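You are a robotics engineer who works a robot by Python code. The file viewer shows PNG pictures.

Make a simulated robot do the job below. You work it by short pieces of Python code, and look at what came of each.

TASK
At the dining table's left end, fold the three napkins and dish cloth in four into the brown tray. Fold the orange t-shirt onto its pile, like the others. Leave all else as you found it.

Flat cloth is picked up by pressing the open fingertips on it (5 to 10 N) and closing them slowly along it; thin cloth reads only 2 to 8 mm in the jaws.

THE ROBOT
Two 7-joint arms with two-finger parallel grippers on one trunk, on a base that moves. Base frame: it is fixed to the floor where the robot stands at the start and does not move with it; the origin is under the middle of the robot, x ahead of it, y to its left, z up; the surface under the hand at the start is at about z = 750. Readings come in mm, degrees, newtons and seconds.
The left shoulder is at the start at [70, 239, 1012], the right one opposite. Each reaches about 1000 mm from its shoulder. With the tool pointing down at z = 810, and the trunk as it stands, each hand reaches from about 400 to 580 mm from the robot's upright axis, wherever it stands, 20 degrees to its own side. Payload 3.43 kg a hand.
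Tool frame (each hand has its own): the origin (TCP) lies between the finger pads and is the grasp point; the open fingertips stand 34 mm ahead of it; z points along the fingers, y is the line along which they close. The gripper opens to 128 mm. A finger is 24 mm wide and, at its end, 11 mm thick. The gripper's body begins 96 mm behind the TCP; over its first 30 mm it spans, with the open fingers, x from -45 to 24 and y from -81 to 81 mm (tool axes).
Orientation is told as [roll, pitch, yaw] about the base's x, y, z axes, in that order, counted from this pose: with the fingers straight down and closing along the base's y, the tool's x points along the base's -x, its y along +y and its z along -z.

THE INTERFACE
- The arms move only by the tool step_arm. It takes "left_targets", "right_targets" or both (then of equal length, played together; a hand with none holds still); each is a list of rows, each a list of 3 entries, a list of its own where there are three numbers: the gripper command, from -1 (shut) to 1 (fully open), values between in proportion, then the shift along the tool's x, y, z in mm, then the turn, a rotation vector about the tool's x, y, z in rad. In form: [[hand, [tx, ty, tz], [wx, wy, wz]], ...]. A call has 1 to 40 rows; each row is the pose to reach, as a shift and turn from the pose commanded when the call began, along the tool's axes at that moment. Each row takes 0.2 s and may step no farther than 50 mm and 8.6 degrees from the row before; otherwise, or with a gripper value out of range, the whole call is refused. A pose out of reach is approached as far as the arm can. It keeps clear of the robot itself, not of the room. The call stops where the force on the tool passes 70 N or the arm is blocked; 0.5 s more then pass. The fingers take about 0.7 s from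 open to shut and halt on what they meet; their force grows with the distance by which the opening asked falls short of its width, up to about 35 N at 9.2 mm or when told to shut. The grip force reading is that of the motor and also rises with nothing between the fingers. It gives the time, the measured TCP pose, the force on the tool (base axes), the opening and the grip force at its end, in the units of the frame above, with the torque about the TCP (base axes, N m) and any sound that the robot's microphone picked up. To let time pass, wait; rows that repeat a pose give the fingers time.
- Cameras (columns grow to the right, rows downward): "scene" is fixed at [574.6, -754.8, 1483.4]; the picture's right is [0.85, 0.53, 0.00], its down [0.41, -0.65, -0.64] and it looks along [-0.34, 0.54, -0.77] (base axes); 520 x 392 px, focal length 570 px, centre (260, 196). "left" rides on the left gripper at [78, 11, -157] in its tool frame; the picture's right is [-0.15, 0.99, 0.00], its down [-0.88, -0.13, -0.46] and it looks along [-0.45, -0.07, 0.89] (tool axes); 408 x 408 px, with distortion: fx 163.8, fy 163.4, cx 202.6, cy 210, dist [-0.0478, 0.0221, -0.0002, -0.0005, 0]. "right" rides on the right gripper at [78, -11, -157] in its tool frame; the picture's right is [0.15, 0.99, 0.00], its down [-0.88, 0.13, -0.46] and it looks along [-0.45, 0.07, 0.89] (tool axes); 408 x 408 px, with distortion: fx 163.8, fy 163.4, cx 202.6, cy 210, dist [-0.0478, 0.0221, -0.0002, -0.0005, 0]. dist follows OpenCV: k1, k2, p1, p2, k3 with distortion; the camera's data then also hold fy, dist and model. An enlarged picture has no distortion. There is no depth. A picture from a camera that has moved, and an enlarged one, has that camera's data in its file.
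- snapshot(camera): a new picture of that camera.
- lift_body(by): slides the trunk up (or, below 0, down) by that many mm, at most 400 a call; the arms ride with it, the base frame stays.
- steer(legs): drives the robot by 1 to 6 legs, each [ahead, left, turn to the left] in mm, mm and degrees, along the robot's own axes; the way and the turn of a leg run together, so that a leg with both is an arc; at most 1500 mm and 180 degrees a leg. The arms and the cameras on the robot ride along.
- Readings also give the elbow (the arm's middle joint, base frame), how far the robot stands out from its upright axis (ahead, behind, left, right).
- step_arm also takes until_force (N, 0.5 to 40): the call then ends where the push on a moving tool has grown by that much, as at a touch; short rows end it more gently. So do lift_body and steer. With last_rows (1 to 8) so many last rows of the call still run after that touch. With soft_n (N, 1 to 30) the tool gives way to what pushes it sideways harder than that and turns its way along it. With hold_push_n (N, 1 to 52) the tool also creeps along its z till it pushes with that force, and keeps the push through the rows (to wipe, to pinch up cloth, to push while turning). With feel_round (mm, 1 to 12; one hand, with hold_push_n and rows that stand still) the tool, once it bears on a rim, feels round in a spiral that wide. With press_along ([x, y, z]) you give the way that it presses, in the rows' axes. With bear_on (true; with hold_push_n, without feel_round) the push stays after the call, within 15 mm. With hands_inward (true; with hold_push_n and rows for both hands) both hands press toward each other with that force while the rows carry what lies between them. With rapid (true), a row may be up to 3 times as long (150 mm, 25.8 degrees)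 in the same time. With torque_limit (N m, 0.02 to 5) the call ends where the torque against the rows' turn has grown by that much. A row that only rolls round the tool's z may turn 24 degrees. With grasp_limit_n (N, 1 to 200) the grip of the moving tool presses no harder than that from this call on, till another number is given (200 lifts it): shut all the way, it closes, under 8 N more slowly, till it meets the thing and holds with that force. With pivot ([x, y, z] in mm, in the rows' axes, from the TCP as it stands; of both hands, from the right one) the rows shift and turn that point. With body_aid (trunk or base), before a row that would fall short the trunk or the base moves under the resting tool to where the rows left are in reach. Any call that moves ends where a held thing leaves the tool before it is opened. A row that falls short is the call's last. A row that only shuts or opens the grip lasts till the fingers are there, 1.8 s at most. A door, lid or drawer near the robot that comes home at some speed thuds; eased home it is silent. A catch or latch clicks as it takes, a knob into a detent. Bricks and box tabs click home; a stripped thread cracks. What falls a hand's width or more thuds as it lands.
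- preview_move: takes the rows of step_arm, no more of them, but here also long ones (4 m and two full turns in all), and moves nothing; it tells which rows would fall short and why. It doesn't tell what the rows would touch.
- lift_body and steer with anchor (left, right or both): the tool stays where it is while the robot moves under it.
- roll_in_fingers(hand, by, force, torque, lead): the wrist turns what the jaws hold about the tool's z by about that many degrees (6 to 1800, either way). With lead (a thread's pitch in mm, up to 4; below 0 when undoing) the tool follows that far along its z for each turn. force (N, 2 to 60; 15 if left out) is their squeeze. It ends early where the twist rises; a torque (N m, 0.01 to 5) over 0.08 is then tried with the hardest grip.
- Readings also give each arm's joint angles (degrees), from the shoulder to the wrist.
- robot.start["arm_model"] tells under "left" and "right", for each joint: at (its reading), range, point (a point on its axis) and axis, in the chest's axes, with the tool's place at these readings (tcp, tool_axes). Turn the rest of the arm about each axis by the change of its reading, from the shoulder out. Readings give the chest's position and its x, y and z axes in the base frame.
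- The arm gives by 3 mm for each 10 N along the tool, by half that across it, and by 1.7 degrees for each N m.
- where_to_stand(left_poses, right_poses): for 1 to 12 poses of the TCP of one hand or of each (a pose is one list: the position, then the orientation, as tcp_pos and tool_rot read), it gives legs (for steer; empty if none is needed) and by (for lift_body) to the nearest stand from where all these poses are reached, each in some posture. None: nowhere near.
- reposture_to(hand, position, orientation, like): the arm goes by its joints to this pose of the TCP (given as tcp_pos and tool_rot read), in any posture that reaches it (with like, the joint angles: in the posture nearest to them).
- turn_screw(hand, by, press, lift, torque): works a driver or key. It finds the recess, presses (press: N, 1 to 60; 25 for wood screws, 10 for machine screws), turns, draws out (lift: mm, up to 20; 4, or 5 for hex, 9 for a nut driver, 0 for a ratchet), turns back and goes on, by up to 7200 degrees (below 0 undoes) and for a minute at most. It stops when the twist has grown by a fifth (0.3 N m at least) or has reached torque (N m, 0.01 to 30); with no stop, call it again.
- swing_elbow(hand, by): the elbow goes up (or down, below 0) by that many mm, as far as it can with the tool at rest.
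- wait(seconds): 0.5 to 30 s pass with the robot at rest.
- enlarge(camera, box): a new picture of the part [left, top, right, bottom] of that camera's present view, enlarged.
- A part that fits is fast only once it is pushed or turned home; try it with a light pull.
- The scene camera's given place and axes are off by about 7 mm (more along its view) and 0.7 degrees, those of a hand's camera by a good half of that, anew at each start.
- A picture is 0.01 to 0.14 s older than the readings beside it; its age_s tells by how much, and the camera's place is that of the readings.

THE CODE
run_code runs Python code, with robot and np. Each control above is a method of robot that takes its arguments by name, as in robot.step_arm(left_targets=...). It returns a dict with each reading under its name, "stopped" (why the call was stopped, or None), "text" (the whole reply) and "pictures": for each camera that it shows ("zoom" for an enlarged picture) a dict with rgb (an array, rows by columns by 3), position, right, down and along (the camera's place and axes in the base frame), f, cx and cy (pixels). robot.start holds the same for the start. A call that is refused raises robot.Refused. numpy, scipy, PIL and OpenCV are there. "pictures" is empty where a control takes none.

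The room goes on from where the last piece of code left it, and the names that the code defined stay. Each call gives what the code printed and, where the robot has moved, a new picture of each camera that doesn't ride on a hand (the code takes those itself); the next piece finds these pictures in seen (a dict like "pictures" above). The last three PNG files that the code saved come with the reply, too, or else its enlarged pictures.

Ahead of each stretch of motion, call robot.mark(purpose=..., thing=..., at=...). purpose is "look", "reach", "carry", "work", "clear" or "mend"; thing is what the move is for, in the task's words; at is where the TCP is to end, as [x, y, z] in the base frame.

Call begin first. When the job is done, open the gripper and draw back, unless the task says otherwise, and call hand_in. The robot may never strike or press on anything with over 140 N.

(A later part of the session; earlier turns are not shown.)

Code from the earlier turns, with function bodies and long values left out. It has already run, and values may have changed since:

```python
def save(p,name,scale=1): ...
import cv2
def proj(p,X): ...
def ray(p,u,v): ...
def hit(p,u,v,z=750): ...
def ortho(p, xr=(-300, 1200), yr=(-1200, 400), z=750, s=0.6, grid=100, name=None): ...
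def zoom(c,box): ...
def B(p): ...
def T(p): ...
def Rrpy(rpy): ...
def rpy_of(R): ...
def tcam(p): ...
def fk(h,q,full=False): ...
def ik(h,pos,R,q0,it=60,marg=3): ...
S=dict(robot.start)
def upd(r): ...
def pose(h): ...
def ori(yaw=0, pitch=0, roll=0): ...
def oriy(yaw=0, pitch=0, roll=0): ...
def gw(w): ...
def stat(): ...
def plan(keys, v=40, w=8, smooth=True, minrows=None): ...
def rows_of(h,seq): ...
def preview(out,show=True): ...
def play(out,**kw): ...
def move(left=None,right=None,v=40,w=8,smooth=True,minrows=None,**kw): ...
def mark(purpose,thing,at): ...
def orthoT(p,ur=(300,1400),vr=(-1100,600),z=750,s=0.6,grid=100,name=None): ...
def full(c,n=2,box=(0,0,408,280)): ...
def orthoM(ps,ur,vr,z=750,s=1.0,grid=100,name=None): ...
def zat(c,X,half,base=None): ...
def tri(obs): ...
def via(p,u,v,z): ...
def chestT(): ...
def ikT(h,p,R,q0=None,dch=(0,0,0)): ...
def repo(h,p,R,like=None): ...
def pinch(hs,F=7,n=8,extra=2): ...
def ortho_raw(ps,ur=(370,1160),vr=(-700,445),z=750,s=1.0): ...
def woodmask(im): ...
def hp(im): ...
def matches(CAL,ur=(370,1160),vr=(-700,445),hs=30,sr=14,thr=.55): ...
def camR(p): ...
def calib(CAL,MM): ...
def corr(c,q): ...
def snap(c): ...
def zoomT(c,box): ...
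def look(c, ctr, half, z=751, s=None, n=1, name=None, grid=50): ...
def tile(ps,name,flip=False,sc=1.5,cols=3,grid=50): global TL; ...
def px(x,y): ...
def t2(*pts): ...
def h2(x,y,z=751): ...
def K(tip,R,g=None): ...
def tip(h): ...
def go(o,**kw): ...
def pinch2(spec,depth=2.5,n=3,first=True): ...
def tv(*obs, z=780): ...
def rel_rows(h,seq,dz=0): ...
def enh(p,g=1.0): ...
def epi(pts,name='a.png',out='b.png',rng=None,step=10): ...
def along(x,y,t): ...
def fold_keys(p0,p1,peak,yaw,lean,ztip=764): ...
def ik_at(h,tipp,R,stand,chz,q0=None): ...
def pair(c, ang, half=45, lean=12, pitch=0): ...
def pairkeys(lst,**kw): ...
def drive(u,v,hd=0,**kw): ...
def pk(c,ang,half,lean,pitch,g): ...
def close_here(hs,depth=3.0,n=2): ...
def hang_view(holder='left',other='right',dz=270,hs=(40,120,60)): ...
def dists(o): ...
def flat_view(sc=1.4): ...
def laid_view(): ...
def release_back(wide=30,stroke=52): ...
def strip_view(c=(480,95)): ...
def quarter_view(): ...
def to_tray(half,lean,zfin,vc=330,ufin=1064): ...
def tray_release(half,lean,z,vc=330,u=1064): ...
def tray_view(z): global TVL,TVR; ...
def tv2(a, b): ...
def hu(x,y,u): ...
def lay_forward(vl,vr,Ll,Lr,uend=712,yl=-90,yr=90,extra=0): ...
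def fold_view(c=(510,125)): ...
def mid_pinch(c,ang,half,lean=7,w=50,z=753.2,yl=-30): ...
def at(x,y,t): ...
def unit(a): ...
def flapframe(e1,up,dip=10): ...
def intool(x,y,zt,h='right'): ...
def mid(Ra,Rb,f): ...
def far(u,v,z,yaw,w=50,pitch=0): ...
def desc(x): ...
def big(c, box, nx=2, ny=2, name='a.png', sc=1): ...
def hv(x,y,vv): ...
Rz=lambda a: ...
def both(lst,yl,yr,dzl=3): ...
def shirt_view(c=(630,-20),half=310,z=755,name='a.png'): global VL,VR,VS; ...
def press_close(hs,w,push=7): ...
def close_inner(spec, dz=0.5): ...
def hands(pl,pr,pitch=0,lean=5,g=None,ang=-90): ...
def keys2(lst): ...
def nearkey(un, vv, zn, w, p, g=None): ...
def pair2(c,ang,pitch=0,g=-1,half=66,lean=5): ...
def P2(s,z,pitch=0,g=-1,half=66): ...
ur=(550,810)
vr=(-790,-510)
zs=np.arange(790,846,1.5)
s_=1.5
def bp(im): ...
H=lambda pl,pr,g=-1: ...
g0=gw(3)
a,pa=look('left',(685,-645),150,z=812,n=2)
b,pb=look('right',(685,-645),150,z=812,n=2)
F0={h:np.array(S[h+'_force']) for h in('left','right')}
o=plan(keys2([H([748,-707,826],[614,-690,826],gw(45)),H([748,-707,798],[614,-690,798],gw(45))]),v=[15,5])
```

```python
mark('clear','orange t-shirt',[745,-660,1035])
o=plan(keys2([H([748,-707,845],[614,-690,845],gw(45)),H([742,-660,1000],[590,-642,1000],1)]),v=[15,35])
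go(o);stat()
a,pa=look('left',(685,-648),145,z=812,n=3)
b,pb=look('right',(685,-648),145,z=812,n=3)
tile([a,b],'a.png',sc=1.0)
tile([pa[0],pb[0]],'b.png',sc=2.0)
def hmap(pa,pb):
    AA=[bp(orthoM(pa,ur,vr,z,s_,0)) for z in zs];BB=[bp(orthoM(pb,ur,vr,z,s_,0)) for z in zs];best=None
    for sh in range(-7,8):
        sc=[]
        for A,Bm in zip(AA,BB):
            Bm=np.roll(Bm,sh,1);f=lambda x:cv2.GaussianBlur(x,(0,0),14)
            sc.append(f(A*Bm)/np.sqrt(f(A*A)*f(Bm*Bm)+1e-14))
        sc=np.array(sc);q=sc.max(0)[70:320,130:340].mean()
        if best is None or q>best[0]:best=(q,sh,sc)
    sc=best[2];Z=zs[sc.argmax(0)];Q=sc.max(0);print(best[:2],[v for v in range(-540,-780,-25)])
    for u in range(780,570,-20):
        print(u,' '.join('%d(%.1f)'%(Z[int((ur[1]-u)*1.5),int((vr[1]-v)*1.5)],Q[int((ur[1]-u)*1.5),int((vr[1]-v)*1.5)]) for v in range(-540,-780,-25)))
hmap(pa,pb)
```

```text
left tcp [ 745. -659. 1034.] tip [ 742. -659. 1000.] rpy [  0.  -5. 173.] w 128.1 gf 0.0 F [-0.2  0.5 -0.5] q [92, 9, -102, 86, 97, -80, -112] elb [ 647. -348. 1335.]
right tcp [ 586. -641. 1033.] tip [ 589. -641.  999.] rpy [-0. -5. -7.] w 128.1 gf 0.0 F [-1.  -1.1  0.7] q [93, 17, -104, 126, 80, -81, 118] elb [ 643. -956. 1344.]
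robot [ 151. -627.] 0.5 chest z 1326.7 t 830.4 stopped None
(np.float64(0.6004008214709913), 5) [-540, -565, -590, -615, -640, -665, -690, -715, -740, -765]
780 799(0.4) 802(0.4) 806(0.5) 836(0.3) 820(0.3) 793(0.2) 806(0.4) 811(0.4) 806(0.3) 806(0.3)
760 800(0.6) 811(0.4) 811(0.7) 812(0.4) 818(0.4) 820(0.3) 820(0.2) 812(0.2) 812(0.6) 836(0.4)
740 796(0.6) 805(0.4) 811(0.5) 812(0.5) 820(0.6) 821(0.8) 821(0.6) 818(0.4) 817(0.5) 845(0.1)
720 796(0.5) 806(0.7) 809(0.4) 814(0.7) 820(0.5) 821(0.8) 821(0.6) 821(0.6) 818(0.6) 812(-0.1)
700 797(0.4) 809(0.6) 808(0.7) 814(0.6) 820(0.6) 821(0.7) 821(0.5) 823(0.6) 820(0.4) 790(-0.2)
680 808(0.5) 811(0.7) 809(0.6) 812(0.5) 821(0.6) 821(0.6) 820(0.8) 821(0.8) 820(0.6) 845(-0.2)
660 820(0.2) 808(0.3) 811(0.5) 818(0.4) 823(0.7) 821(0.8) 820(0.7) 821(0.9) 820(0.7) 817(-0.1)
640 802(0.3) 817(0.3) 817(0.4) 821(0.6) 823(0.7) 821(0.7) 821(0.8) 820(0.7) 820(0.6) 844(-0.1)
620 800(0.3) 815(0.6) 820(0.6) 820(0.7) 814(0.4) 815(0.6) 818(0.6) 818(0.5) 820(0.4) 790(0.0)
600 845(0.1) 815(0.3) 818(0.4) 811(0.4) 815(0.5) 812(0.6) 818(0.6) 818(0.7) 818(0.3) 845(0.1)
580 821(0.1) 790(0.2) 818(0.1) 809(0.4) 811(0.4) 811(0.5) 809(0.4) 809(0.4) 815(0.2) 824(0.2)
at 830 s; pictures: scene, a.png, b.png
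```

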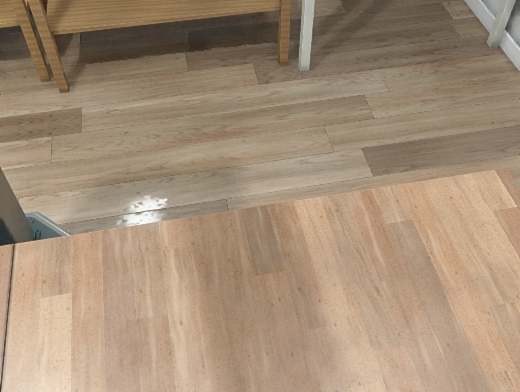

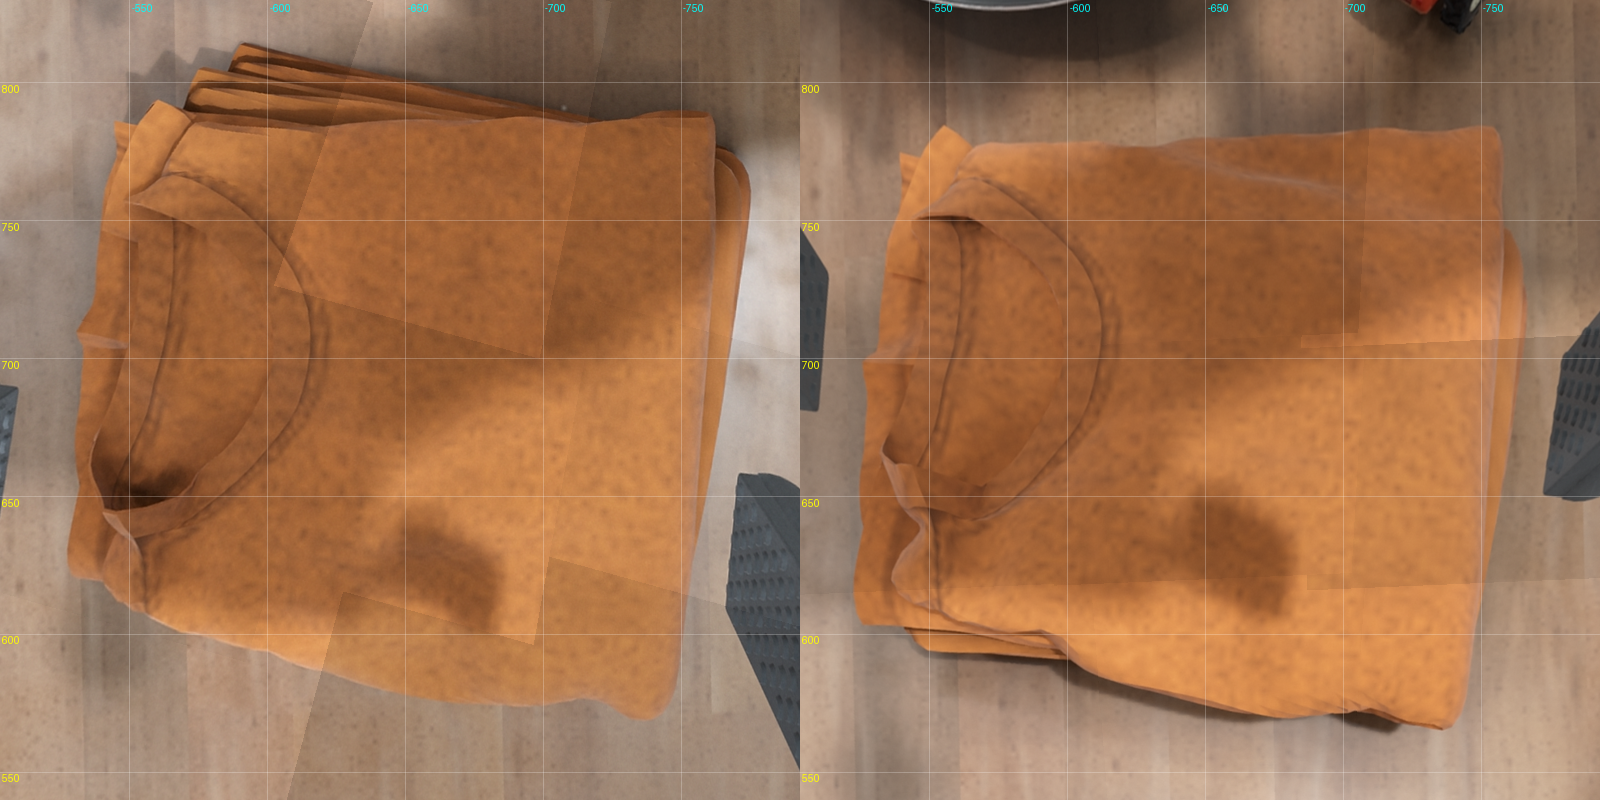

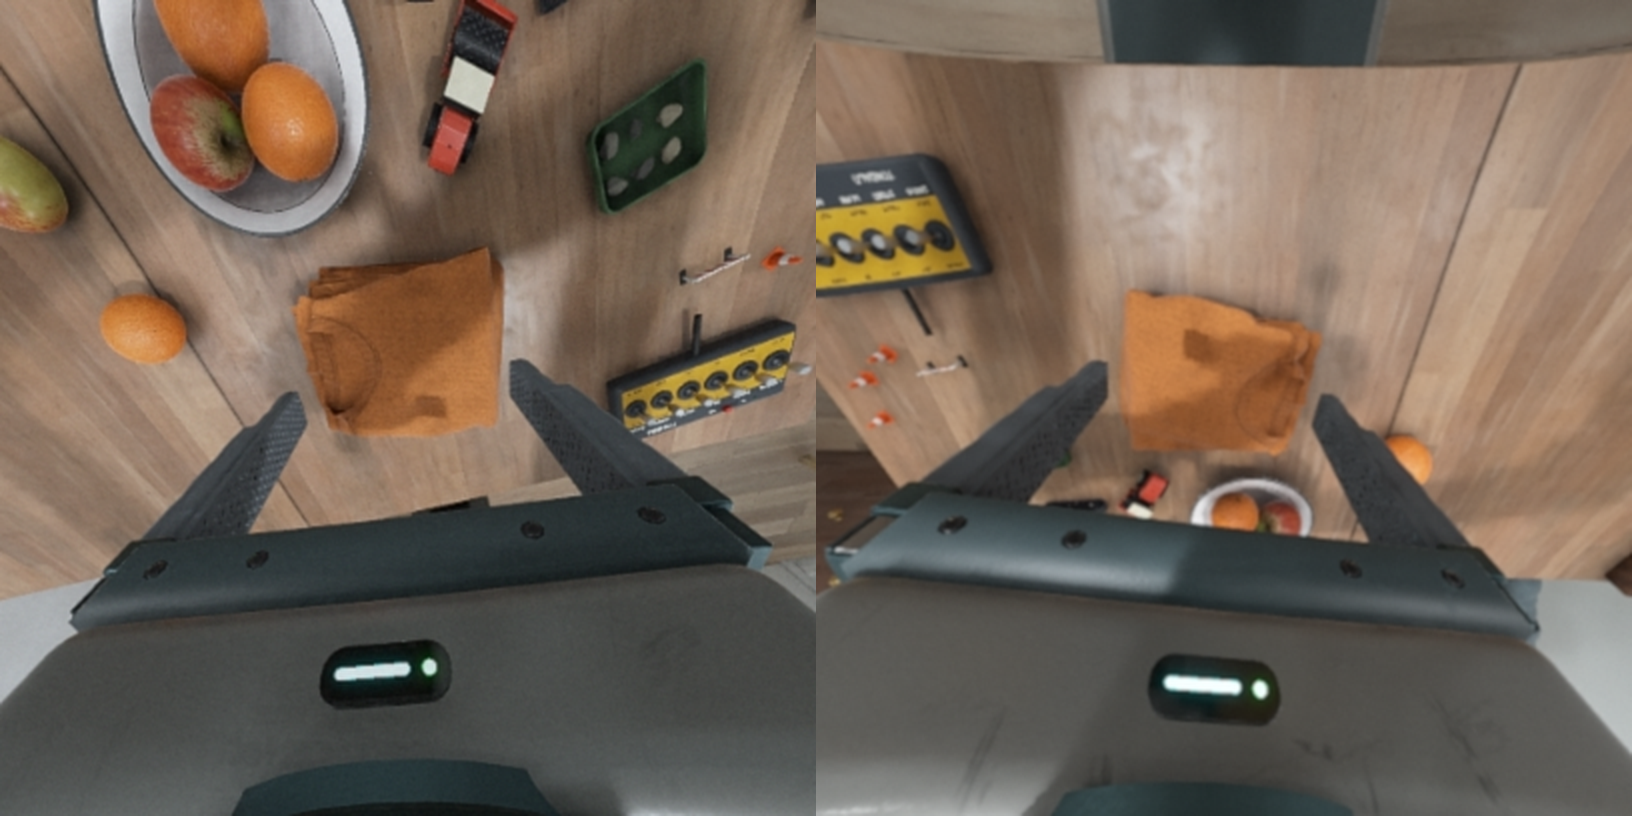

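Request:
hand_in()

```text
Handed in.
```

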